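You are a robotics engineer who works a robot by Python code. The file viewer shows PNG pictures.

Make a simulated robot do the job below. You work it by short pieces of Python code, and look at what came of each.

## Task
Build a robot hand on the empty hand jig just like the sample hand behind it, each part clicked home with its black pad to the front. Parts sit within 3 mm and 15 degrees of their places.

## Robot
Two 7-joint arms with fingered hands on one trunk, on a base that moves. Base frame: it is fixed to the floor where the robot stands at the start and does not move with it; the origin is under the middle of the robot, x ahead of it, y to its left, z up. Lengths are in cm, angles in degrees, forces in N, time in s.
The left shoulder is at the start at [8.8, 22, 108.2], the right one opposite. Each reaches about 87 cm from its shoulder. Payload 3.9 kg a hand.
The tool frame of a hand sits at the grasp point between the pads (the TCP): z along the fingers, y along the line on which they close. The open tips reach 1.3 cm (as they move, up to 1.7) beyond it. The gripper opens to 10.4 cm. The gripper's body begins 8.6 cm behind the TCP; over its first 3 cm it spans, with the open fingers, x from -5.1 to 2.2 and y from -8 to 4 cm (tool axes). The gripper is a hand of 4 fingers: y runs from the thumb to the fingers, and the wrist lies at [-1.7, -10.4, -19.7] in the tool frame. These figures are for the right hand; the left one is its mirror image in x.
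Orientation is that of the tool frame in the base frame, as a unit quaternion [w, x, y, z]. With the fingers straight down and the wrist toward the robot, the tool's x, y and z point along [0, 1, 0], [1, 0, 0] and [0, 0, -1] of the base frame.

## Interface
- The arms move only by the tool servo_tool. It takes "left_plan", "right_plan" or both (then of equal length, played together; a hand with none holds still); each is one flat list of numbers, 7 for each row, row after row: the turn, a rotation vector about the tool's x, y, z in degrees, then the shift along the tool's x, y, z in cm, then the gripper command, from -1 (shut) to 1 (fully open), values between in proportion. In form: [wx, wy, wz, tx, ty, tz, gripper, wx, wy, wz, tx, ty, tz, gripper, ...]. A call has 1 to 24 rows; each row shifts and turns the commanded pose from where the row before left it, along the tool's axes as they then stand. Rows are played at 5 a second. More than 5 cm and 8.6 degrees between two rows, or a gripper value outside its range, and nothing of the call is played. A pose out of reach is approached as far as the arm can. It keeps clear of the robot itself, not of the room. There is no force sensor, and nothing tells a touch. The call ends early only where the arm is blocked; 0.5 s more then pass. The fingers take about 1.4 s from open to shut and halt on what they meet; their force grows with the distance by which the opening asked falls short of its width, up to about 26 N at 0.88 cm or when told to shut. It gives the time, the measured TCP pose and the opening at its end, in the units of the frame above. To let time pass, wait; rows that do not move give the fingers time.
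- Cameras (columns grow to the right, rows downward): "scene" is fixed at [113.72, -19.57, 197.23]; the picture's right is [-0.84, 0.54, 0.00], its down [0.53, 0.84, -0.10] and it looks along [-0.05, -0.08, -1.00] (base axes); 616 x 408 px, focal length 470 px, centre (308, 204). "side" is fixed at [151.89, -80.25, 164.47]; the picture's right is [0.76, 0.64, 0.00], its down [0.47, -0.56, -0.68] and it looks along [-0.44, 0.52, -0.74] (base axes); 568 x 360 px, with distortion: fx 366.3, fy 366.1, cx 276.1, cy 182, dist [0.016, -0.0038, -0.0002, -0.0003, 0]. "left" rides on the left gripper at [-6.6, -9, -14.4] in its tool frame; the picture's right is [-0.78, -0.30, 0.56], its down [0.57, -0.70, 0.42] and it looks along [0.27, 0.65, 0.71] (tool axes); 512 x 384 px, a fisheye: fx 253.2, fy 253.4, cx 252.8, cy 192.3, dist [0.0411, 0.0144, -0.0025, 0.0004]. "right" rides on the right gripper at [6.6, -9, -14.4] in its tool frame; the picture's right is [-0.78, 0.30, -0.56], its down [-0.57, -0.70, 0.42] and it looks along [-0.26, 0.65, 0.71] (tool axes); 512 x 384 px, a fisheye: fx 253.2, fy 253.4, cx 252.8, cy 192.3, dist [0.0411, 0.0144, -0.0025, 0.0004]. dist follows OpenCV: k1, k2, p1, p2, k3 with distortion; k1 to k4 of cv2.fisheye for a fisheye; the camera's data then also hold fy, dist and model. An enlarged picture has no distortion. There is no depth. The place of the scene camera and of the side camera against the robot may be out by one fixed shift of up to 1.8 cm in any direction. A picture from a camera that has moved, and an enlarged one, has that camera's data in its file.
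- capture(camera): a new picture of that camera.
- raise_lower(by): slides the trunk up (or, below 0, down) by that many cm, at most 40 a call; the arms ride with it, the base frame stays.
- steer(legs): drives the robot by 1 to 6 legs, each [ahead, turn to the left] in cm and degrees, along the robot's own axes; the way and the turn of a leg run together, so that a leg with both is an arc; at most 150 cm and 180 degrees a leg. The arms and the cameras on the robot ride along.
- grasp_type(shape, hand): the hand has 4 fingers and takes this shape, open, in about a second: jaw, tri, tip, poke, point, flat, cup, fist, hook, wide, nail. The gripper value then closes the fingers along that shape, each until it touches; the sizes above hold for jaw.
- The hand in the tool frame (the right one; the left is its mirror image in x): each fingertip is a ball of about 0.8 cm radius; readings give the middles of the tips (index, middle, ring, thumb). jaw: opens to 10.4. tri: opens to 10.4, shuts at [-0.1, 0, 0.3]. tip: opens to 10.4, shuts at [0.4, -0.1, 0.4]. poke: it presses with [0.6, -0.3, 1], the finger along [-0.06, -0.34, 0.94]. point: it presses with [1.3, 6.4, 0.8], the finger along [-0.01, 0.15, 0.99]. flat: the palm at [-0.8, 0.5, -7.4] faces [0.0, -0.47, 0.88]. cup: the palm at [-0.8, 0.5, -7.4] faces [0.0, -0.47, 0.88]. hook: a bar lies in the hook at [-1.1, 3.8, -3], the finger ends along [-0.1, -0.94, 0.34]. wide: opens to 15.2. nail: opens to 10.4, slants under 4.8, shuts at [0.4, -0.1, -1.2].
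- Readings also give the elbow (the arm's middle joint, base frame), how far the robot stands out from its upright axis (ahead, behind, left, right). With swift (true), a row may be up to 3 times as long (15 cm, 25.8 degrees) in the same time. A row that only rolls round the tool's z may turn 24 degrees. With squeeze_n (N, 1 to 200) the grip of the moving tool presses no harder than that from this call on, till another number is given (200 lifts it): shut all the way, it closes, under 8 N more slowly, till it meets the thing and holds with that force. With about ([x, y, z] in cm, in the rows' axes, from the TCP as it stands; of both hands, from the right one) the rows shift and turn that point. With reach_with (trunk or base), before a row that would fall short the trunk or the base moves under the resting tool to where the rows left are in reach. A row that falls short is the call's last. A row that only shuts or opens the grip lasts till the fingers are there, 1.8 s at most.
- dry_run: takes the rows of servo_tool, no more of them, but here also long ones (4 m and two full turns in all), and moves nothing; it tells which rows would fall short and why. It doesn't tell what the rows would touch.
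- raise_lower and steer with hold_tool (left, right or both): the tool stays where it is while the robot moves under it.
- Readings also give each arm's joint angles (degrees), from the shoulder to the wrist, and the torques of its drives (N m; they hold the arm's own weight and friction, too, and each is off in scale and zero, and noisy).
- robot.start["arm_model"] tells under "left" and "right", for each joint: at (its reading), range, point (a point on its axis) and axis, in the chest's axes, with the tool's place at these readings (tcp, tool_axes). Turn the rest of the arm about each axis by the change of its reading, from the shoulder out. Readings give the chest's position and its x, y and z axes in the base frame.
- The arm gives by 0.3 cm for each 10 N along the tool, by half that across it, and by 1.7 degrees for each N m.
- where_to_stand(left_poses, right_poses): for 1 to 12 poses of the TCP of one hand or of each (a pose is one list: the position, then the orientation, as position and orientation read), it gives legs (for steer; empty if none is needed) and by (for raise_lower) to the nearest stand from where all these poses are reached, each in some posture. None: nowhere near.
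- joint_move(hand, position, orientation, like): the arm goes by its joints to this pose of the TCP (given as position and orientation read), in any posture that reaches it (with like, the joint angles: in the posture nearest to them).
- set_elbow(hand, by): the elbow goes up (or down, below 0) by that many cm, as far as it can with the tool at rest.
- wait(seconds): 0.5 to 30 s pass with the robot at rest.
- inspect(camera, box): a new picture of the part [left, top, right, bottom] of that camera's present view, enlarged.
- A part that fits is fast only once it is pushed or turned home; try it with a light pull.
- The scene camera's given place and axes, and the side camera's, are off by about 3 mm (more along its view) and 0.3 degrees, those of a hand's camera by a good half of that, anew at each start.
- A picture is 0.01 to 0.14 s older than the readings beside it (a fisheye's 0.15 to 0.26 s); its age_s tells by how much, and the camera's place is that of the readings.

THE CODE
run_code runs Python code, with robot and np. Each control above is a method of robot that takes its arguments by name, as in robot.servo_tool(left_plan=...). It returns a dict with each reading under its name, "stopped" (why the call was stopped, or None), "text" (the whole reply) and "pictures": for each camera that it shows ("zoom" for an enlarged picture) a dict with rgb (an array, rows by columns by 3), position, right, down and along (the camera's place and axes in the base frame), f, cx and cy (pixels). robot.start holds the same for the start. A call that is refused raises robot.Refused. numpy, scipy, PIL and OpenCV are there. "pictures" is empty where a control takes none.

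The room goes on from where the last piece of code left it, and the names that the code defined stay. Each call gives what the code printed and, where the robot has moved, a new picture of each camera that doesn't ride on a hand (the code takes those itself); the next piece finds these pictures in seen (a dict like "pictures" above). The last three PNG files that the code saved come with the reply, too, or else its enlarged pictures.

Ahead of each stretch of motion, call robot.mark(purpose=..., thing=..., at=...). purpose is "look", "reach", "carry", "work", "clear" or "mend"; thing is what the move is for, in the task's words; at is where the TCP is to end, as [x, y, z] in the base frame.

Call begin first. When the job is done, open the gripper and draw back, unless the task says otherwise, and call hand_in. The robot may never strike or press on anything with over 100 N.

Request:
begin()

```text
The code runs in /workdir/runs/start0.
t: 0.0
left_position: [57.71, 18.78, 108.91]
left_orientation: [0.0, 0.707, 0.708, -0.001]
left_gripper_width: 10.35
left_shape: jaw
left_fingertips: [[-1.11, 5.89, 0.4], [1.11, 5.95, 0.46], [3.53, 6.01, -0.01], [-0.02, -6.01, 0.14]]
left_joint angles: [59.1, 44.9, -16.1, 113.9, 50.9, -115.2, 46.3]
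left_joint torques: [16.65, 5.27, 6.84, 1.42, -0.93, 0.46, 0.06]
left_elbow: [32.68, 37.39, 101.56]
right_position: [54.66, -26.05, 109.11]
right_orientation: [0.001, 0.707, 0.708, 0.0]
right_gripper_width: 10.35
right_shape: jaw
right_fingertips: [[1.28, 5.94, 0.25], [-1.14, 6.09, 0.42], [-3.51, 5.89, -0.05], [0.03, -5.98, 0.04]]
right_joint angles: [65.9, 85.5, -30.6, 99.7, -96.2, 87.3, -149.5]
right_joint torques: [10.47, 6.7, 6.14, -1.58, 0.48, -0.9, -0.26]
right_elbow: [20.94, -47.75, 113.68]
trunk travel left (down, up): [-52.5, 41.5]
robot x, y, heading: [0.06, 0.11, 0.0]
stands out: [65.4, 23.5, 45.1, 54.7]
chest position: [-0.03, -0.07, 107.15]
chest axes: [[1.0, 0.0, -0.0002], [0.0, 1.0, 0.0], [0.0002, 0.0, 1.0]]
at 0 s; pictures: scene, side
```

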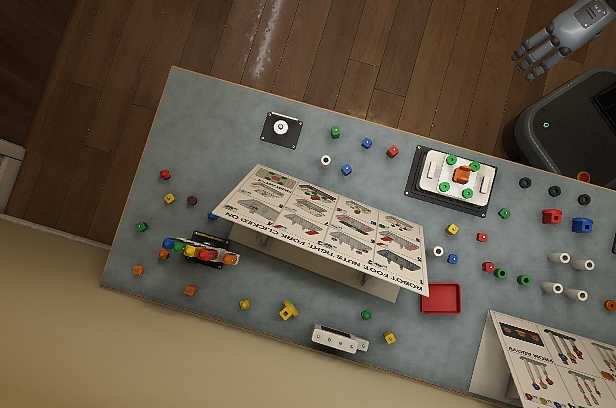

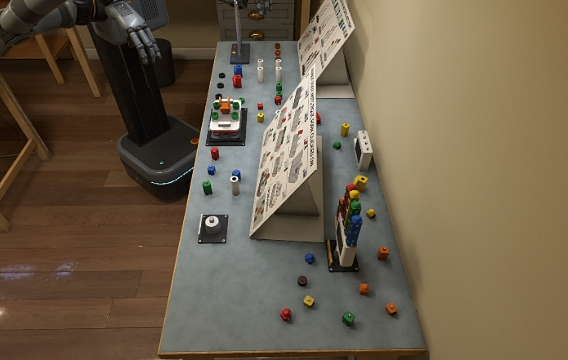

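```python
import pprint
print(robot.start.keys())
for k,v in robot.start.items():
    if k not in ('pictures','text'): print(k, v)
for k,v in robot.start['pictures'].items():
    print(k,{a:(b if a!='rgb' else b.shape) for a,b in v.items()})
r=robot.inspect(camera='scene', box=[100,140,300,320])
r=robot.inspect(camera='scene', box=[220,260,420,390])
r=robot.inspect(camera='side', box=[260,150,420,340])
```

```text
dict_keys(['stopped', 'text', 't', 'left_position', 'left_orientation', 'left_gripper_width', 'left_shape', 'left_fingertips', 'left_joint angles', 'left_joint torques', 'left_elbow', 'right_position', 'right_orientation', 'right_gripper_width', 'right_shape', 'right_fingertips', 'right_joint angles', 'right_joint torques', 'right_elbow', 'trunk travel left (down, up)', 'robot x, y, heading', 'stands out', 'chest position', 'chest axes', 'pictures', 'arm_model'])
stopped None
t 0.0
left_position [57.71, 18.78, 108.91]
left_orientation [0.0, 0.707, 0.708, -0.001]
left_gripper_width 10.35
left_shape jaw
left_fingertips [[-1.11, 5.89, 0.4], [1.11, 5.95, 0.46], [3.53, 6.01, -0.01], [-0.02, -6.01, 0.14]]
left_joint angles [59.1, 44.9, -16.1, 113.9, 50.9, -115.2, 46.3]
left_joint torques [16.65, 5.27, 6.84, 1.42, -0.93, 0.46, 0.06]
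left_elbow [32.68, 37.39, 101.56]
right_position [54.66, -26.05, 109.11]
right_orientation [0.001, 0.707, 0.708, 0.0]
right_gripper_width 10.35
right_shape jaw
right_fingertips [[1.28, 5.94, 0.25], [-1.14, 6.09, 0.42], [-3.51, 5.89, -0.05], [0.03, -5.98, 0.04]]
right_joint angles [65.9, 85.5, -30.6, 99.7, -96.2, 87.3, -149.5]
right_joint torques [10.47, 6.7, 6.14, -1.58, 0.48, -0.9, -0.26]
right_elbow [20.94, -47.75, 113.68]
trunk travel left (down, up) [-52.5, 41.5]
robot x, y, heading [0.06, 0.11, 0.0]
stands out [65.4, 23.5, 45.1, 54.7]
chest position [-0.03, -0.07, 107.15]
chest axes [[1.0, 0.0, -0.0002], [0.0, 1.0, 0.0], [0.0002, 0.0, 1.0]]
arm_model {'left': {'at': [59.1, 44.86, -16.14, 113.86, 50.87, -115.17, 46.28], 'range': [[-66.0, 170.0], [-23.0, 147.0], [-147.0, 147.0], [2.0, 144.0], [-164.0, 164.0], [-115.0, 115.0], [-172.0, 172.0]], 'point': [[6.98, 15.36, 0.01], [8.74, 22.01, 0.96], [15.34, 27.03, -1.62], [32.52, 37.36, -5.69], [37.99, 31.25, 2.1], [47.21, 20.36, 21.36], [50.52, 20.36, 16.97]], 'axis': [[0.0001, -0.9554, -0.2955], [0.5134, -0.2535, 0.8199], [-0.76, -0.5781, 0.2971], [0.2402, -0.6745, -0.6981], [-0.2449, 0.6538, -0.716], [-0.577, -0.6917, -0.4342], [-0.601, -0.0003, 0.7992]], 'slides': [False, False, False, False, False, False, False], 'tcp': [57.64, 18.69, 1.7], 'tool_axes': [[-0.0008, 1.0, -0.0002], [1.0, 0.0008, -0.001], [-0.001, -0.0002, -1.0]]}, 'right': {'at': [65.86, 85.5, -30.59, 99.74, -96.2, 87.35, -149.5], 'range': [[-66.0, 170.0], [-23.0, 147.0], [-147.0, 147.0], [2.0, 144.0], [-164.0, 164.0], [-115.0, 115.0], [-172.0, 172.0]], 'point': [[6.98, -15.35, 0.01], [8.85, -21.94, 1.17], [11.78, -30.03, 2.3], [20.94, -47.84, 6.46], [30.13, -44.87, 12.34], [44.2, -27.81, 21.61], [47.51, -27.81, 17.22]], 'axis': [[-0.0001, -0.9553, 0.2956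], [-0.4087, -0.2697, -0.8719], [0.3373, -0.9323, 0.1303], [-0.522, -0.0701, 0.85], [0.7151, 0.5073, 0.481], [-0.4058, 0.8615, -0.3053], [0.6017, 0.0004, -0.7987]], 'slides': [False, False, False, False, False, False, False], 'tcp': [54.64, -26.12, 1.96], 'tool_axes': [[-0.0005, 1.0, 0.0002], [1.0, 0.0005, -0.0001], [-0.0001, 0.0002, -1.0]]}}
scene {'position': array([113.72, -19.57, 197.23]), 'right': array([-0.8441,  0.5363,  0.    ]), 'down': array([ 0.5337,  0.84  , -0.0979]), 'along': array([-0.0525, -0.0826, -0.9952]), 'f': 470.2, 'cx': 308.0, 'cy': 204.0, 'age_s': 0.032, 'rgb': (408, 616, 3)}
right {'position': array([ 45.72, -19.58, 123.49]), 'right': array([ 0.2967, -0.7759,  0.5568]), 'down': array([-0.7019, -0.5725, -0.4238]), 'along': array([ 0.6475, -0.2651, -0.7145]), 'f': 253.2, 'cx': 252.8, 'cy': 192.3, 'fy': 253.4, 'dist': array([ 0.0411,  0.0144, -0.0025,  0.0004]), 'model': 'fisheye', 'age_s': 0.205, 'rgb': (384, 512, 3)}
left {'position': array([ 48.92,  12.17, 123.37]), 'right': array([-0.2972, -0.7764, -0.5558]), 'down': array([-0.7025,  0.5719, -0.4234]), 'along': array([ 0.6466,  0.2647, -0.7154]), 'f': 253.2, 'cx': 252.8, 'cy': 192.3, 'fy': 253.4, 'dist': array([ 0.0411,  0.0144, -0.0025,  0.0004]), 'model': 'fisheye', 'age_s': 0.234, 'rgb': (384, 512, 3)}
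side {'position': array([151.89, -80.25, 164.47]), 'right': array([0.7644, 0.6448, 0.    ]), 'down': array([ 0.475 , -0.5631, -0.6763]), 'along': array([-0.436 ,  0.5169, -0.7366]), 'f': 366.3, 'cx': 276.1, 'cy': 182.0, 'fy': 366.1, 'dist': array([ 0.016 , -0.0038, -0.0002, -0.0003,  0.    ]), 'model': 'radial', 'age_s': 0.039, 'rgb': (360, 568, 3)}
at 0 s; pictures: 002_zoom.png, 003_zoom.png, 004_zoom.png
```

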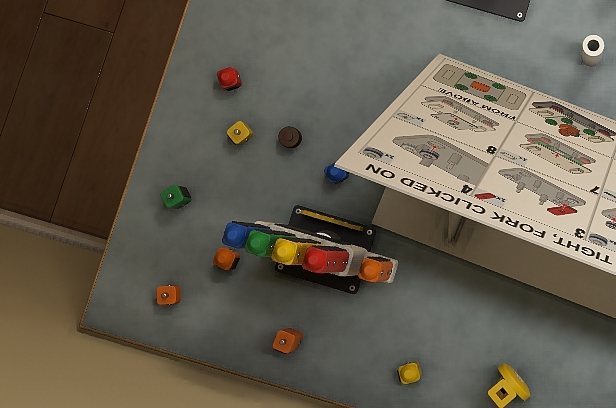

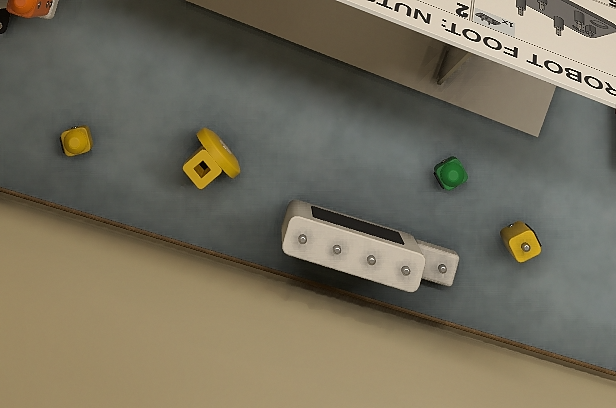

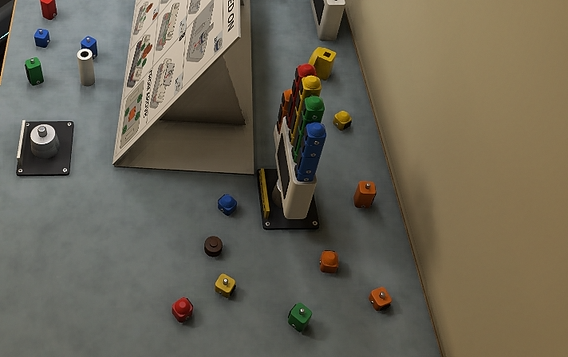

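```python
r=robot.inspect(camera='scene', box=[240,90,420,210])
r=robot.inspect(camera='scene', box=[400,130,616,320])
r=robot.inspect(camera='side', box=[180,0,400,180])
```

```text
at 0 s; pictures: 005_zoom.png, 006_zoom.png, 007_zoom.png
```

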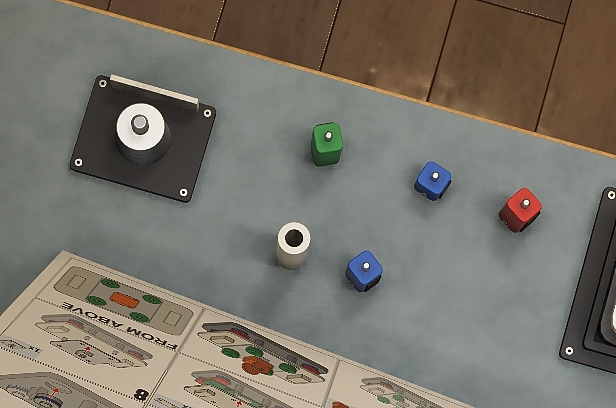

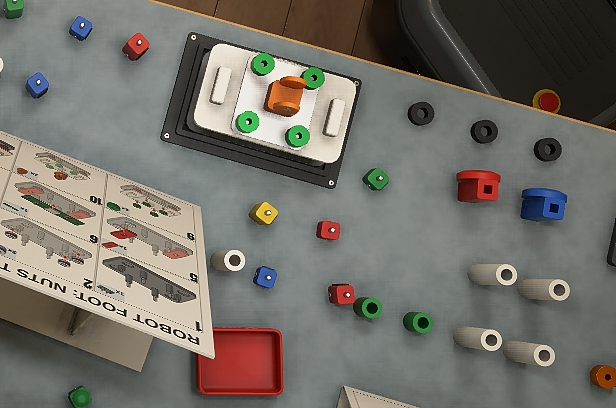

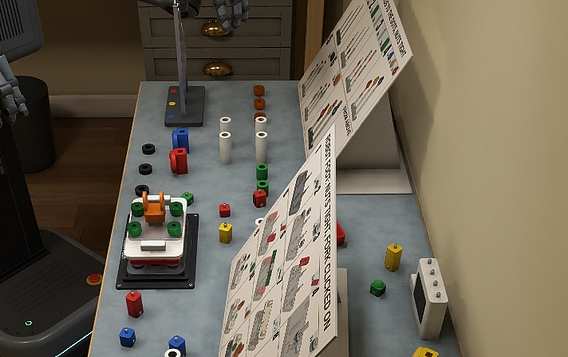

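```python
from PIL import Image
for c in ('left','right'):
    r=robot.capture(camera=c)
    Image.fromarray(r['pictures'][c]['rgb']).resize((1024,768),Image.LANCZOS).save(f'{c}.png')
```

```text
at 0 s; pictures: left.png, right.png
```

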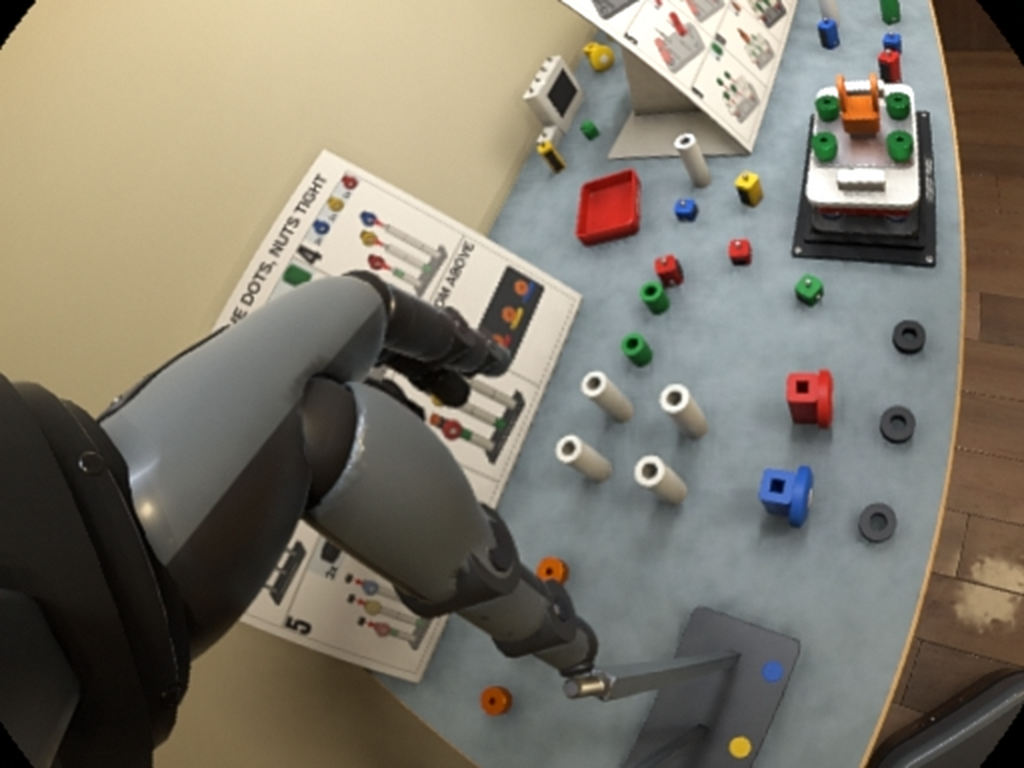

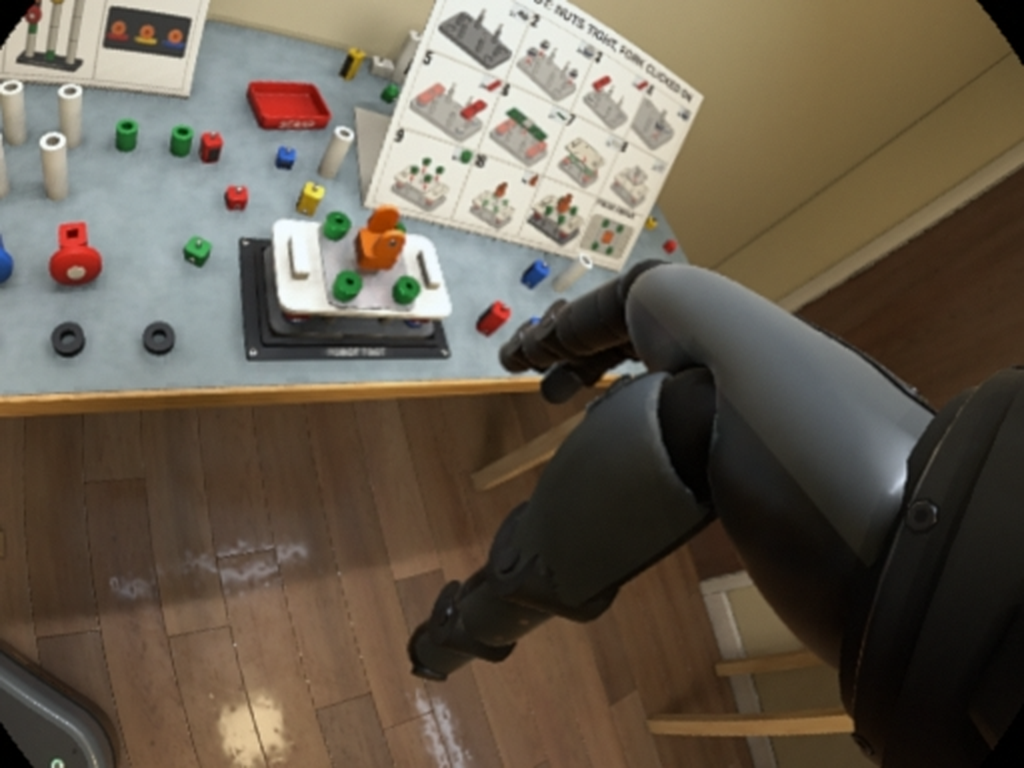

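```python
r=robot.inspect(camera='scene', box=[150,215,253,283])
r=robot.inspect(camera='side', box=[300,175,400,280])
r=robot.inspect(camera='side', box=[320,180,375,235])
```

```text
at 0 s; pictures: 010_zoom.png, 011_zoom.png, 012_zoom.png
```

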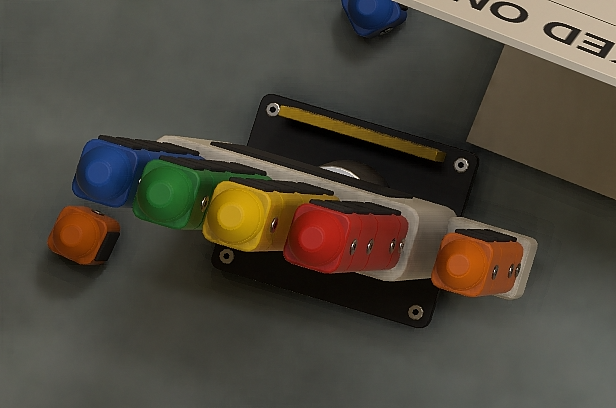

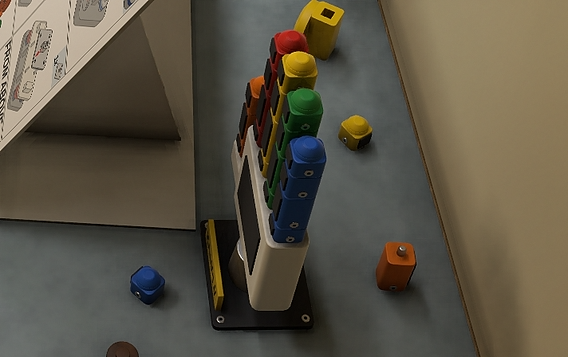

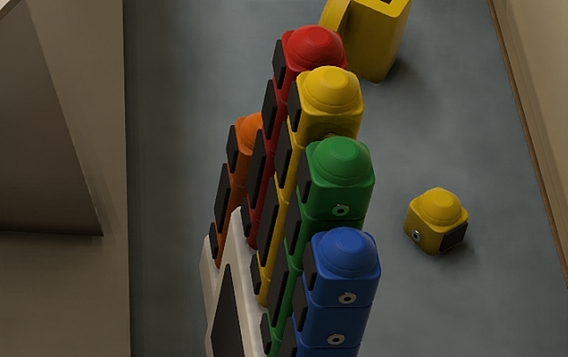

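```python
import cv2, numpy as np
from scipy.spatial.transform import Rotation as Rot
from PIL import Image, ImageDraw
np.set_printoptions(precision=2, suppress=True, linewidth=160)
def camR(c): return np.array([c['right'],c['down'],c['along']],float)
def ray(c,u,v):
    f=c['f']; fy=c.get('fy',f); m=c.get('model')
    K=np.array([[f,0,c['cx']],[0,fy,c['cy']],[0,0,1.]])
    p=np.array([[[u,v]]],float)
    if m=='fisheye': x,y=cv2.fisheye.undistortPoints(p,K,np.array(c['dist'],float)).ravel()
    elif m=='radial': x,y=cv2.undistortPoints(p,K,np.array(c['dist'],float)).ravel()
    else: x,y=(u-c['cx'])/f,(v-c['cy'])/fy
    d=camR(c).T@np.array([x,y,1.]); return np.array(c['position'],float), d/np.linalg.norm(d)
def proj(c,P):
    P=np.atleast_2d(np.array(P,float)); Q=(P-np.array(c['position']))@camR(c).T
    f=c['f']; fy=c.get('fy',f); m=c.get('model')
    K=np.array([[f,0,c['cx']],[0,fy,c['cy']],[0,0,1.]])
    if m=='fisheye': return cv2.fisheye.projectPoints(Q[None],np.zeros(3),np.zeros(3),K,np.array(c['dist'],float))[0][0]
    if m=='radial': return cv2.projectPoints(Q,np.zeros(3),np.zeros(3),K,np.array(c['dist'],float))[0][:,0]
    return np.c_[f*Q[:,0]/Q[:,2]+c['cx'], fy*Q[:,1]/Q[:,2]+c['cy']]
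def onz(c,u,v,z):
    o,d=ray(c,u,v); return o+d*(z-o[2])/d[2]
def tri(*obs):
    A=np.zeros((3,3)); b=np.zeros(3); rs=[ray(*o) for o in obs]
    for o,d in rs:
        M=np.eye(3)-np.outer(d,d); A+=M; b+=M@o
    P=np.linalg.solve(A,b)
    return P,[float(np.linalg.norm(np.cross(P-o,d))) for o,d in rs]
def zoom(cam,box,name=None):
    r=robot.inspect(camera=cam,box=[int(b) for b in box]); z=r['pictures']['zoom']
    if name: Image.fromarray(z['rgb']).save(name)
    return z
S0=robot.start['pictures']['scene']; D0=robot.start['pictures']['side']
for a,b in [((172,66),(158,353)),((101,285),(429,351)),((281,126),(212,217)),((165,174),(286,312)),((191,290),(384,250))]:
    print(tri((S0,*a),(D0,*b)))
z1=zoom('scene',[250,100,320,152]); z2=zoom('side',[180,200,250,250])
print({k:v for k,v in z1.items() if k!='rgb'}, z1['rgb'].shape)
print({k:v for k,v in z2.items() if k!='rgb'}, z2['rgb'].shape)
```

```text
(array([117.43, -76.28,  84.82]), [0.5055783918473653, 0.5055783918473397])
(array([159.84, -39.27,  83.13]), [0.22609335279600606, 0.2260933527959837])
(array([103.34, -47.48,  89.87]), [0.2915278667700633, 0.29152786677005355])
(array([132.47, -53.3 ,  86.46]), [0.3733452247173237, 0.3733452247173678])
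(array([141.11, -26.43,  87.61]), [0.2338058405847493, 0.2338058405847761])
{'position': array([113.72, -19.57, 197.23]), 'right': array([-0.84,  0.54,  0.  ]), 'down': array([ 0.53,  0.84, -0.1 ]), 'along': array([-0.05, -0.08, -1.  ]), 'f': 3689.5, 'cx': 488.5, 'cy': 816.0, 'age_s': 0.032} (408, 616, 3)
{'position': array([151.89, -80.25, 164.47]), 'right': array([0.76, 0.64, 0.  ]), 'down': array([ 0.47, -0.56, -0.68]), 'along': array([-0.44,  0.52, -0.74]), 'f': 2620.0, 'cx': 720.3, 'cy': -128.9, 'age_s': 0.039} (357, 568, 3)
at 0 s; pictures: 013_zoom.png, 014_zoom.png
```

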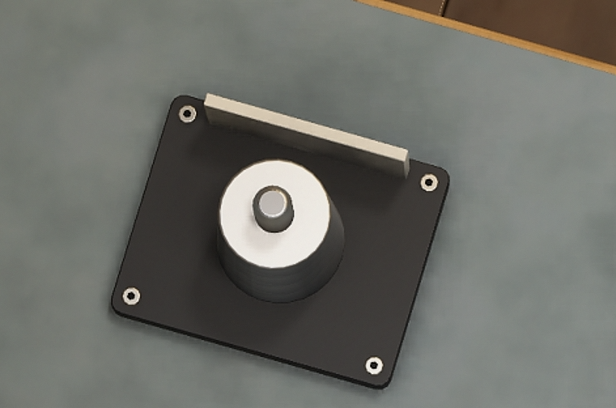

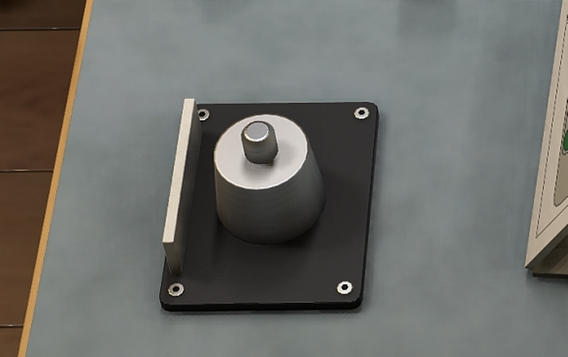

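```python
cands={'r_a':(165,175),'y_a':(169,199),'brown':(191,200),'g_a':(141,227),'b_a':(212,216),'o_a':(138,270),'o_b':(163,255),'o_c':(190,290),'y_b':(244,304),
'g_b':(366,314),'y_c':(390,337),'g_c':(335,131),'b_b':(367,143),'b_c':(346,169),'r_b':(392,151),'y_d':(452,229),'r_c':(482,237),'b_d':(453,258),'r_d':(488,267),'g_d':(504,213)}
ZS={}
def sheet(items,name,cols=5,sz=240):
    rows=(len(items)+cols-1)//cols
    W=Image.new('RGB',(cols*sz,rows*sz))
    for i,(n,im) in enumerate(items):
        im=Image.fromarray(im).resize((sz,sz),Image.LANCZOS); ImageDraw.Draw(im).text((3,3),n,fill=(255,255,255)); W.paste(im,((i%cols)*sz,(i//cols)*sz))
    W.save(name)
def crop_at(z,P,h):
    u,v=proj(z,P)[0]; u=int(round(u)); v=int(round(v))
    im=np.pad(z['rgb'],((h,h),(h,h),(0,0)),mode='edge')
    return im[v:v+2*h,u:u+2*h]
items=[]
for n,(u,v) in cands.items():
    z=zoom('scene',[u-36,v-24,u+36,v+24]); ZS[n]=z
    items.append((n,z['rgb'][204-100:204+100,308-100:308+100]))
sheet(items,'parts_scene.png',5,280)
print(ZS['r_a']['f'])
```

```text
3996.9
at 0 s; pictures: parts_scene.png
```

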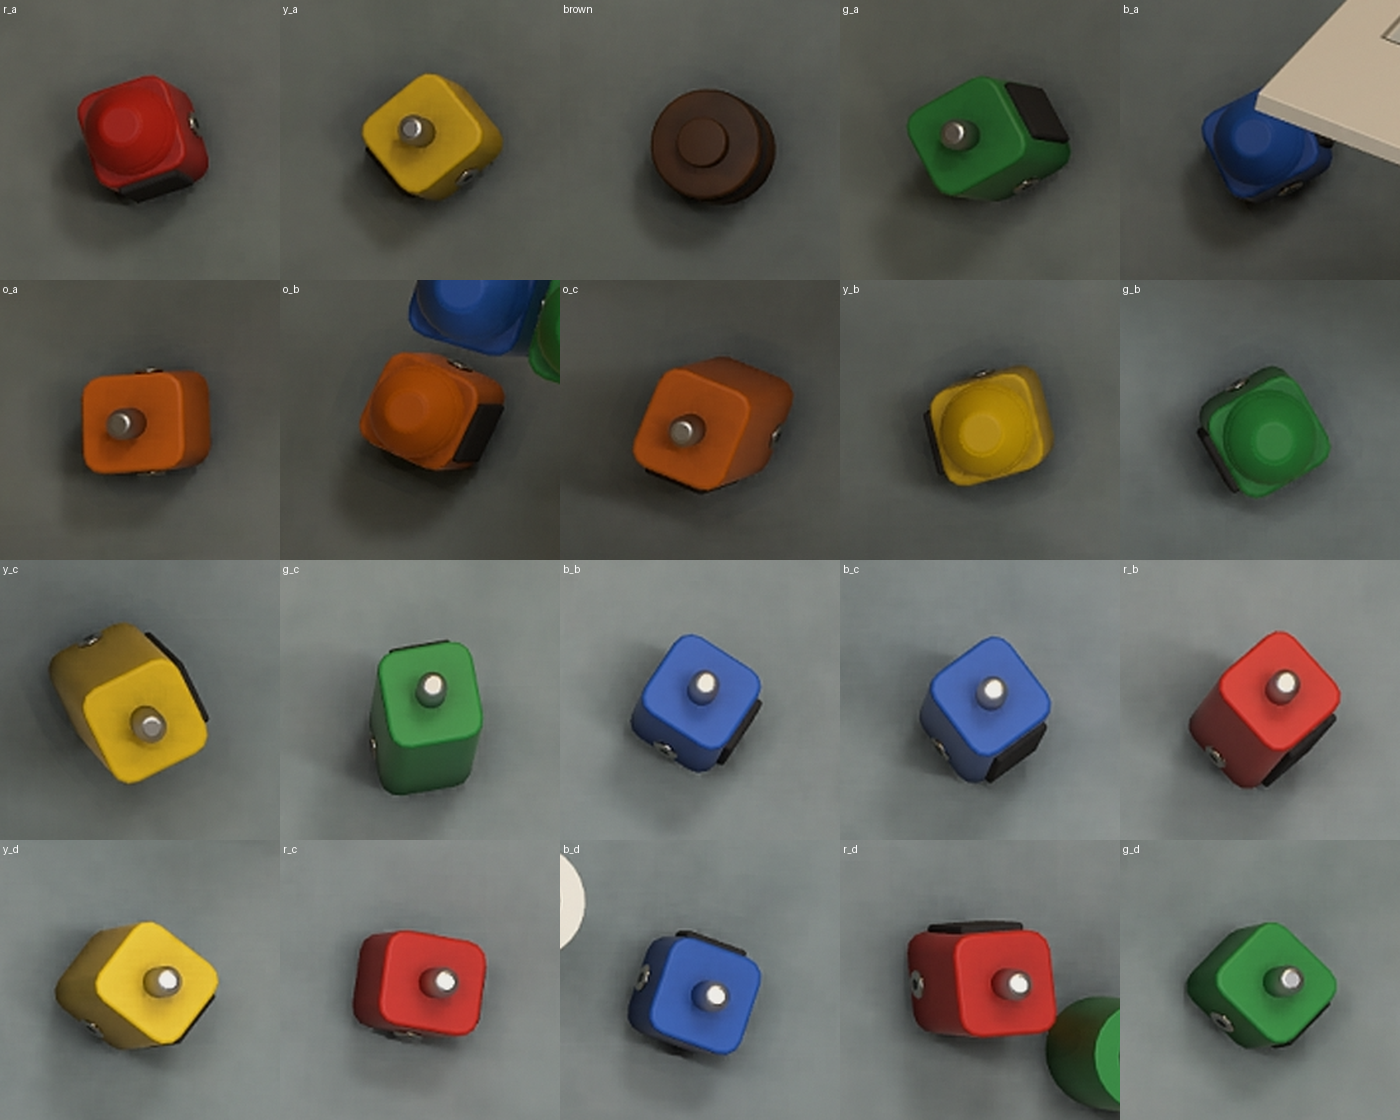

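```python
ZD={}; items=[]
for n,(u,v) in cands.items():
    P=onz(S0,u,v,85.0); a,b=proj(D0,P)[0]
    z=zoom('side',[a-32,b-20,a+32,b+20]); ZD[n]=z
    h,w=z['rgb'].shape[:2]
    items.append((n,z['rgb'][h//2-130:h//2+130,w//2-130:w//2+130]))
    print(n,P,z['rgb'].shape,z['f'])
sheet(items,'parts_side.png',5,280)
```

```text
r_a [133.16 -53.33  85.  ] (357, 568, 3) 3255.7
y_a [135.32 -47.8   85.  ] (357, 568, 3) 3255.7
brown [130.99 -44.76  85.  ] (357, 568, 3) 3251.6
g_a [144.4  -45.61  85.  ] (357, 568, 3) 3255.7
b_a [128.73 -38.77  85.  ] (357, 568, 3) 3255.7
o_a [150.16 -37.21  85.  ] (357, 568, 3) 3264.1
o_b [143.37 -37.07  85.  ] (357, 568, 3) 3259.9
o_c [142.18 -26.61  85.  ] (357, 568, 3) 3259.9
y_b [133.15 -17.02  85.  ] (357, 568, 3) 3259.9
g_b [110.22   0.28  85.  ] (357, 568, 3) 3255.7
y_c [108.37   7.7   85.  ] (357, 568, 3) 3251.6
g_c [ 92.67 -40.44  85.  ] (357, 568, 3) 3255.7
b_b [ 87.72 -33.77  85.  ] (357, 568, 3) 3259.9
b_c [ 95.49 -31.13  85.  ] (357, 568, 3) 3251.6
r_b [ 83.68 -28.86  85.  ] (357, 568, 3) 3255.7
y_d [82.01 -5.4  85.  ] (357, 568, 3) 3255.7
r_c [77.05  0.01 85.  ] (357, 568, 3) 3255.7
b_d [85.67  0.42 85.  ] (357, 568, 3) 3251.6
r_d [79.87  6.61 85.  ] (357, 568, 3) 3251.6
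g_d [69.36 -1.89 85.  ] (357, 568, 3) 3255.7
at 0 s; pictures: parts_side.png
```

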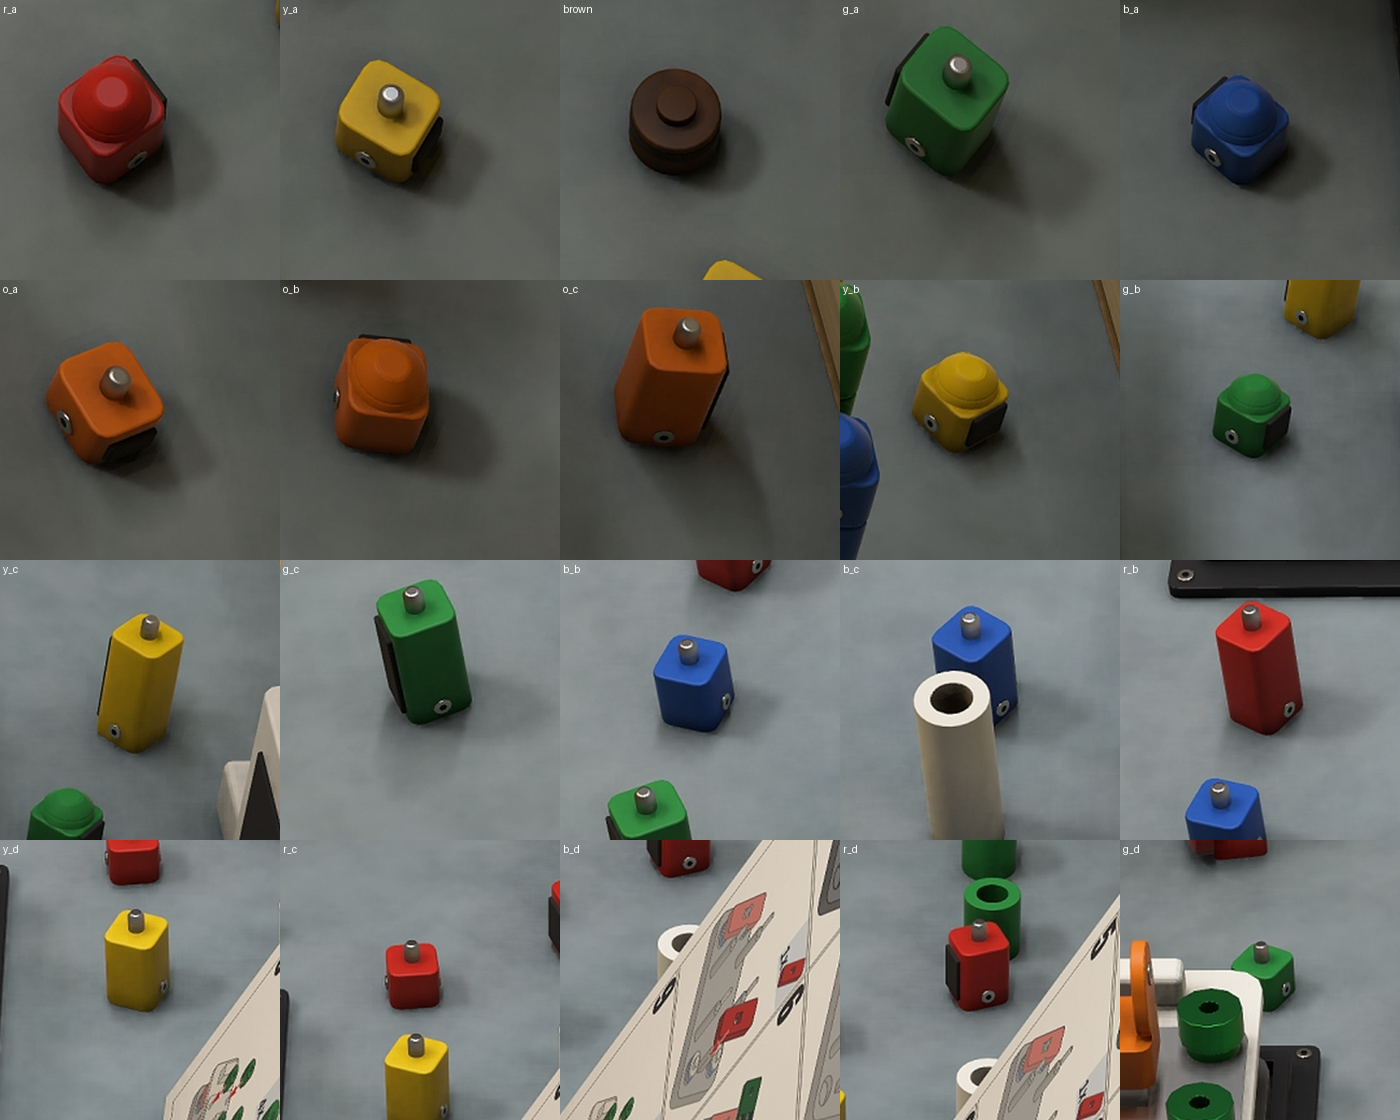

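```python
names=list(cands)
sc={'y_a':(411,129),'g_a':(953,134),'o_a':(120,424),'o_c':(680,431),'y_c':(151,728),'g_c':(432,685),'b_b':(706,683),'b_c':(993,690),'r_b':(1286,684),'y_d':(168,981),'r_c':(446,982),'b_d':(716,996),'r_d':(1019,985),'g_d':(1291,979),'r_a':(119,125),'b_a':(1251,138),'o_b':(405,409),'y_b':(984,433),'g_b':(1272,441),'brown':(702,142)}
sd={'y_a':(391,95),'g_a':(959,65),'o_a':(118,378),'o_c':(690,326),'y_c':(151,621),'g_c':(414,594),'b_b':(688,645),'b_c':(970,619),'r_b':(1251,611),'y_d':(136,914),'r_c':(412,945),'r_d':(980,924),'g_d':(1260,946),'r_a':(112,92),'b_a':(1243,100),'o_b':(390,364),'y_b':(966,367),'g_b':(1254,385),'brown':(677,102)}
def s2z(n,p):
    i=names.index(n); return ((p[0]-(i%5)*280+.5)/1.4-.5+208,(p[1]-(i//5)*280+.5)/1.4-.5+104)
def d2z(n,p):
    i=names.index(n); return ((p[0]-(i%5)*280+.5)*260/280-.5+284-130,(p[1]-(i//5)*280+.5)*260/280-.5+178-130)
TOP={}
for n in names:
    if n in sd:
        P,e=tri((ZS[n],*s2z(n,sc[n])),(ZD[n],*d2z(n,sd[n]))); TOP[n]=P
        print(n,P,np.round(e,2))
TOP['b_d']=onz(ZS['b_d'],*s2z('b_d',sc['b_d']),86)
L0=robot.start['pictures']['left']; R0=robot.start['pictures']['right']
ZL={};ZR={}; items=[]
for cam,C0,Z,ns in (('left',L0,ZL,['y_d','r_c','b_d','r_d','g_d','r_b','b_c','b_b','y_c','g_b']),('right',R0,ZR,['y_d','r_c','b_d','r_d','g_d','r_b','b_c','y_c','g_b','r_a'])):
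    for n in ns:
        a,b=proj(C0,TOP[n])[0]
        x0=int(np.clip(a-28,0,512-56)); y0=int(np.clip(b-21,0,384-42))
        z=zoom(cam,[x0,y0,x0+56,y0+42]); Z[n]=z
        items.append((cam+n,crop_at(z,TOP[n],140)))
        print(cam,n,proj(z,TOP[n]),z['f'],z['rgb'].shape)
sheet(items,'parts_hand.png',5,280)
```

```text
r_a [132.65 -53.44  87.02] [0.42 0.42]
y_a [134.66 -47.85  86.82] [0.41 0.41]
brown [130.44 -44.63  86.3 ] [0.4 0.4]
g_a [143.64 -45.52  87.86] [0.41 0.41]
b_a [128.28 -38.8   86.85] [0.4 0.4]
o_a [149.63 -37.27  86.61] [0.4 0.4]
o_b [142.56 -37.28  87.14] [0.42 0.42]
o_c [141.31 -26.57  88.81] [0.37 0.37]
y_b [132.53 -17.01  86.92] [0.39 0.39]
g_b [110.03   0.25  86.79] [0.32 0.32]
y_c [108.47   7.02  89.4 ] [0.26 0.26]
g_c [ 92.92 -39.93  89.46] [0.28 0.28]
b_b [ 87.82 -33.84  87.67] [0.28 0.28]
b_c [ 95.54 -30.97  88.71] [0.29 0.29]
r_b [ 84.   -28.67  89.26] [0.26 0.26]
y_d [82.3  -5.63 88.24] [0.21 0.21]
r_c [77.1  -0.12 86.87] [0.19 0.19]
r_d [79.99  6.34 87.81] [0.18 0.18]
g_d [69.43 -2.   86.93] [0.19 0.19]
left y_d [[239.81 273.5 ]] 1613.7 (512, 512, 3)
left r_c [[244.98 268.12]] 1747.9 (512, 512, 3)
left b_d [[244.46 273.01]] 1872.5 (512, 512, 3)
left r_d [[248.2  269.91]] 1910.0 (512, 512, 3)
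left g_d [[235.32 273.52]] 1533.6 (512, 512, 3)
left r_b [[220.59 291.33]] 869.6 (512, 512, 3)
left b_c [[246.84 207.01]] 1062.2 (512, 512, 3)
left b_b [[227.86 270.75]] 839.7 (512, 512, 3)
left y_c [[255.65 267.05]] 1910.0 (512, 512, 3)
left g_b [[245.91 278.84]] 1910.0 (512, 512, 3)
right y_d [[278.2  274.56]] 1780.5 (512, 512, 3)
right r_c [[278.66 272.13]] 1524.7 (512, 512, 3)
right b_d [[282.38 281.26]] 1621.1 (512, 512, 3)
right r_d [[290.31 280.03]] 1329.7 (512, 512, 3)
right g_d [[285.56 274.69]] 1453.0 (512, 512, 3)
right r_b [[261.15 261.57]] 1910.0 (512, 512, 3)
right b_c [[255.86 264.91]] 1910.0 (512, 512, 3)
right y_c [[275.61 281.14]] 1659.6 (512, 512, 3)
right g_b [[278.93 281.08]] 1833.3 (512, 512, 3)
right r_a [[243.82 270.07]] 1910.0 (512, 512, 3)
at 0 s; pictures: parts_hand.png
```

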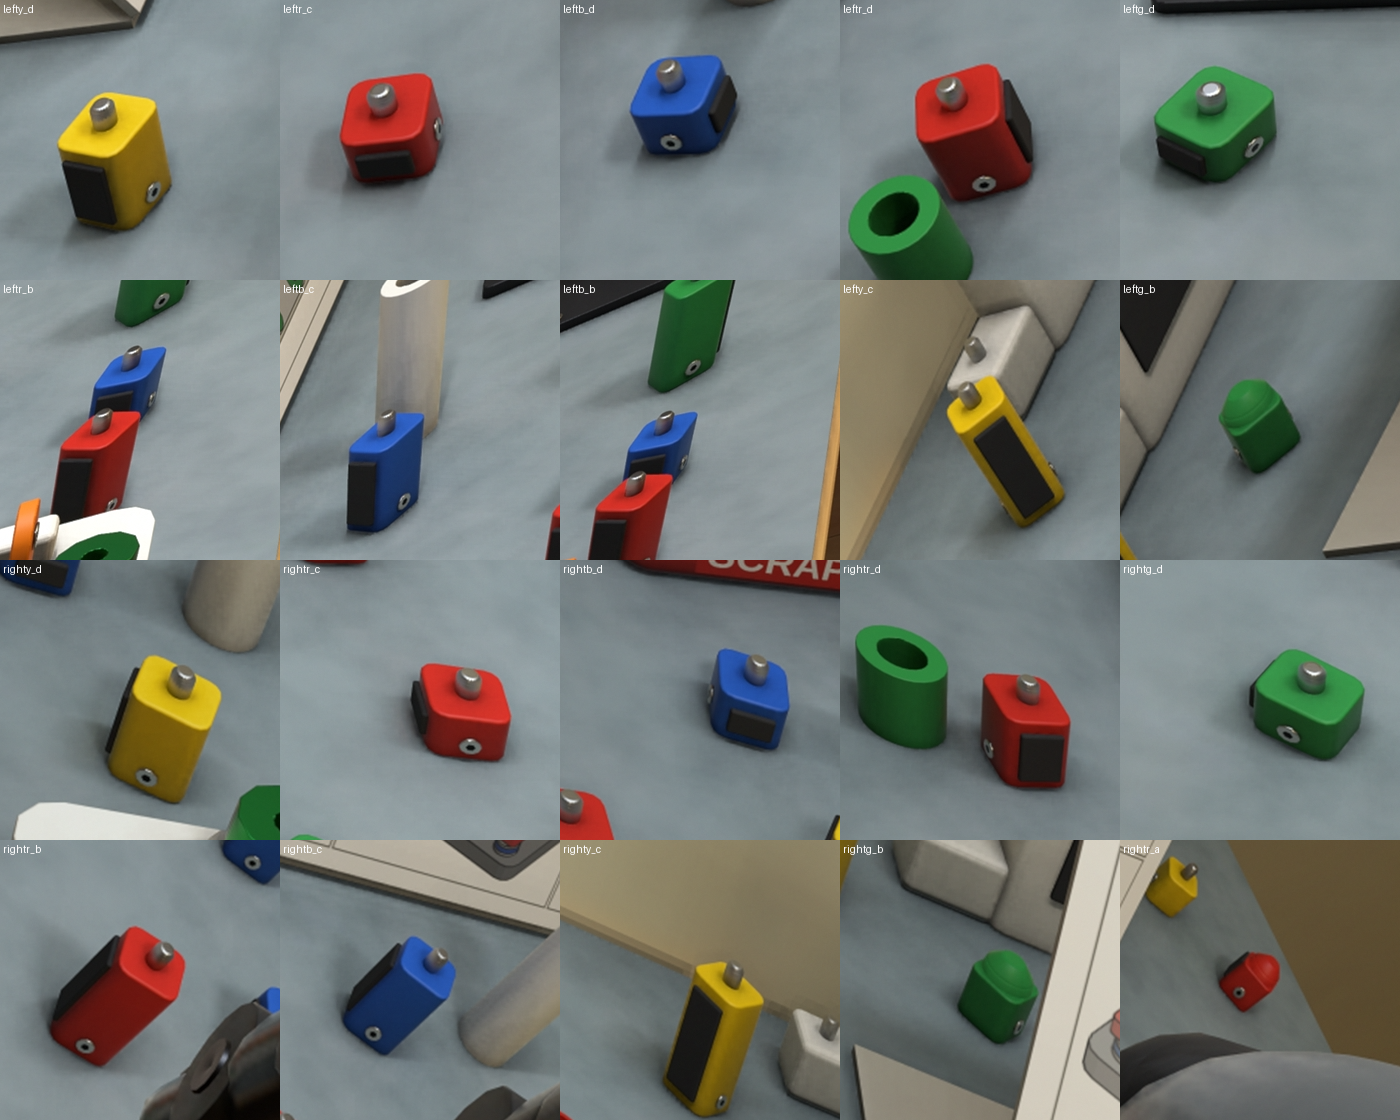

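```python
from scipy.optimize import least_squares
hl={'y_d':(103,105),'r_c':(380,93),'b_d':(668,68),'r_d':(949,86),'g_d':(1212,90),'r_b':(103,413),'b_c':(387,414),'b_b':(668,415),'y_c':(966,389),'g_b':(1243,391)}
hr={'y_d':(184,674),'r_c':(469,677),'b_d':(759,662),'r_d':(1027,682),'g_d':(1313,671),'r_b':(166,950),'b_c':(441,954),'y_c':(736,967),'g_b':(1007,960)}
OBS=[]  # (camname, camdict, pointname, (u,v), sigma px)
for n in names:
    OBS.append(('scene',ZS[n],n,s2z(n,sc[n]),1.0))
    if n in sd: OBS.append(('side',ZD[n],n,d2z(n,sd[n]),1.0))
for cam,Z,h in (('left',ZL,hl),('right',ZR,hr)):
    for n,p in h.items():
        u,v=np.round(proj(Z[n],TOP[n])[0])
        OBS.append((cam,Z[n],n,(p[0]%280-140+u,p[1]%280-140+v),1.5))
for n,a,b in [('js1',(187,113),(176,289)),('js2',(131,296),(345,287)),('js3',(374,365),(361,113)),('js4',(429,182),(203,115)),('jpeg',(272,203),(258,131))]:
    OBS.append(('scene',z1,n,a,1.)); OBS.append(('side',z2,n,b,1.)); TOP[n]=tri((z1,*a),(z2,*b))[0]
def corr(c,p):
    # p: shift(3) in base, rotation(3, deg) in base
    d=dict(c); Rm=Rot.from_rotvec(np.radians(p[3:6])).as_matrix()
    d['position']=np.array(c['position'])+p[:3]
    for k in ('right','down','along'): d[k]=Rm@np.array(c[k])
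    return d
def corr_local(c,p):
    # p in the camera's own axes
    M=camR(c).T
    return corr(c,np.r_[M@p[:3],M@p[3:6]])
pn=list(TOP)
def unpack(x):
    sh=x[:3]; cp={'scene':x[3:9].copy(),'side':x[9:15].copy(),'left':x[15:21],'right':x[21:27]}
    cp['scene'][:3]+=sh; cp['side'][:3]+=sh
    return cp,{n:x[27+3*i:30+3*i] for i,n in enumerate(pn)}
def res(x):
    cp,P=unpack(x); r=[]
    for cam,c,n,uv,s in OBS:
        cc=corr(c,cp[cam]) if cam in('scene','side') else corr_local(c,cp[cam])
        r+=list((proj(cc,P[n])[0]-uv)/s)
    r+=list(x[:3]/1.2)
    r+=list(x[3:6]/.3)+list(x[6:9]/.25)+list(x[9:12]/.3)+list(x[12:15]/.25)
    r+=list(x[15:18]/.15)+list(x[18:21]/.15)+list(x[21:24]/.15)+list(x[24:27]/.15)
    for g in (['y_a','r_c','g_d','b_d'],['js1','js2','js3','js4']):
        zz=np.array([P[n][2] for n in g]); r+=list((zz-zz.mean())/.03)
    return np.array(r)
x0=np.r_[np.zeros(27),np.concatenate([TOP[n] for n in pn])]
sol=least_squares(res,x0); CP,PT=unpack(sol.x)
print(sol.cost,len(sol.fun),len(x0)); print(CP, sol.x[:3])
for i,o in enumerate(OBS):
    e=sol.fun[2*i:2*i+2]
    if np.abs(e).max()>1.2: print(o[0],o[2],e)
for n in pn: print(n,PT[n])
a=PT['js2']-PT['js1']; b=PT['js3']-PT['js4']; c_=PT['js4']-PT['js1']; d_=PT['js3']-PT['js2']
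print([ (np.degrees(np.arctan2(v[1],v[0])),np.linalg.norm(v)) for v in (a,b,c_,d_)])
```

```text
22.381373015632562 171 102
{'scene': array([ 1.26,  0.25, -0.05, -0.34,  0.03, -0.15]), 'side': array([ 1.75,  0.09,  0.26,  0.02, -0.08,  0.14]), 'left': array([ 0.1 ,  0.02, -0.21,  0.06, -0.09,  0.04]), 'right': array([-0.09, -0.14,  0.14, -0.1 ,  0.04,  0.09])} [1.46 0.17 0.1 ]
side y_b [1.23 0.06]
scene g_b [ 1.34 -0.19]
side g_b [ 1.23 -0.05]
right y_c [-1.47 -0.58]
right g_b [2.57 1.47]
r_a [134.09 -53.62  87.33]
y_a [136.1  -48.04  87.17]
brown [131.88 -44.82  86.63]
g_a [145.05 -45.73  88.29]
b_a [129.72 -39.    87.18]
o_a [151.02 -37.53  87.13]
o_b [143.97 -37.52  87.59]
o_c [142.72 -26.84  89.26]
y_b [133.98 -17.31  87.37]
g_b [111.54  -0.08  87.19]
y_c [110.     6.61  89.82]
g_c [ 94.32 -40.07  89.58]
b_b [ 89.24 -34.    87.83]
b_c [ 96.99 -31.13  88.91]
r_b [ 85.44 -28.83  89.42]
y_d [83.84 -5.88 88.5 ]
r_c [78.68 -0.41 87.17]
r_d [81.59  5.99 88.17]
g_d [71.01 -2.25 87.19]
b_d [87.44  0.08 87.18]
js1 [105.06 -52.78  85.54]
js2 [109.6  -48.81  85.54]
js3 [104.44 -42.94  85.53]
js4 [ 99.93 -46.88  85.53]
jpeg [104.77 -47.84  89.67]
[(np.float64(41.21362911054299), np.float64(6.032887387152685)), (np.float64(41.15822742965866), np.float64(5.990909128027897)), (np.float64(131.01995700749666), np.float64(7.816426382246672)), (np.float64(131.32776810763212), np.float64(7.8106010686001275))]
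at 0 s; pictures: none, as the robot has not moved
```

```python
TH=np.radians(41.17); RT=Rot.from_euler('z',TH).as_matrix(); OT=np.array([104.77,-47.84,0])
def toT(P): return (np.array(P,float)-OT)@RT
def toB(P): return np.array(P,float)@RT.T+OT
def fix(cam,c): return corr(c,CP[cam]) if cam in('scene','side') else corr_local(c,CP[cam])
for n in pn: print(n,toT(PT[n]))
S0c=fix('scene',S0); D0c=fix('side',D0)
zp1=zoom('scene',[300,312,380,366]); zp2=zoom('side',[322,122,402,176]); zp3=zoom('left',[245,18,315,88])
im=Image.new('RGB',(616+512,408+357)); im.paste(Image.fromarray(zp1['rgb']),(0,0)); im.paste(Image.fromarray(zp2['rgb']),(0,408)); im.paste(Image.fromarray(zp3['rgb']),(616,0))
im.resize((im.width*3//2,im.height*3//2),Image.LANCZOS).save('palm.png')
```

```text
r_a [ 18.26 -23.65  87.33]
y_a [ 23.45 -20.77  87.17]
brown [ 22.4  -15.58  86.63]
g_a [ 31.71 -24.93  88.29]
b_a [24.6  -9.77 87.18]
o_a [ 41.6  -22.68  87.13]
o_b [ 36.31 -18.04  87.59]
o_c [42.39 -9.18 89.26]
y_b [42.08  3.75 87.37]
g_b [36.54 31.49 87.19]
y_c [39.78 37.54 89.82]
g_c [-2.75 12.73 89.58]
b_b [-2.58 20.64 87.83]
b_c [ 5.14 17.7  88.91]
r_b [-2.03 27.03 89.42]
y_d [11.87 45.36 88.5 ]
r_c [11.58 52.88 87.17]
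r_d [17.99 55.78 88.17]
g_d [ 4.59 56.54 87.19]
b_d [18.5  47.48 87.18]
js1 [-3.03 -3.91 85.54]
js2 [ 3.   -3.91 85.54]
js3 [ 2.98  3.9  85.53]
js4 [-3.01  3.9  85.53]
jpeg [-0.   -0.   89.67]
at 0 s; pictures: palm.png
```

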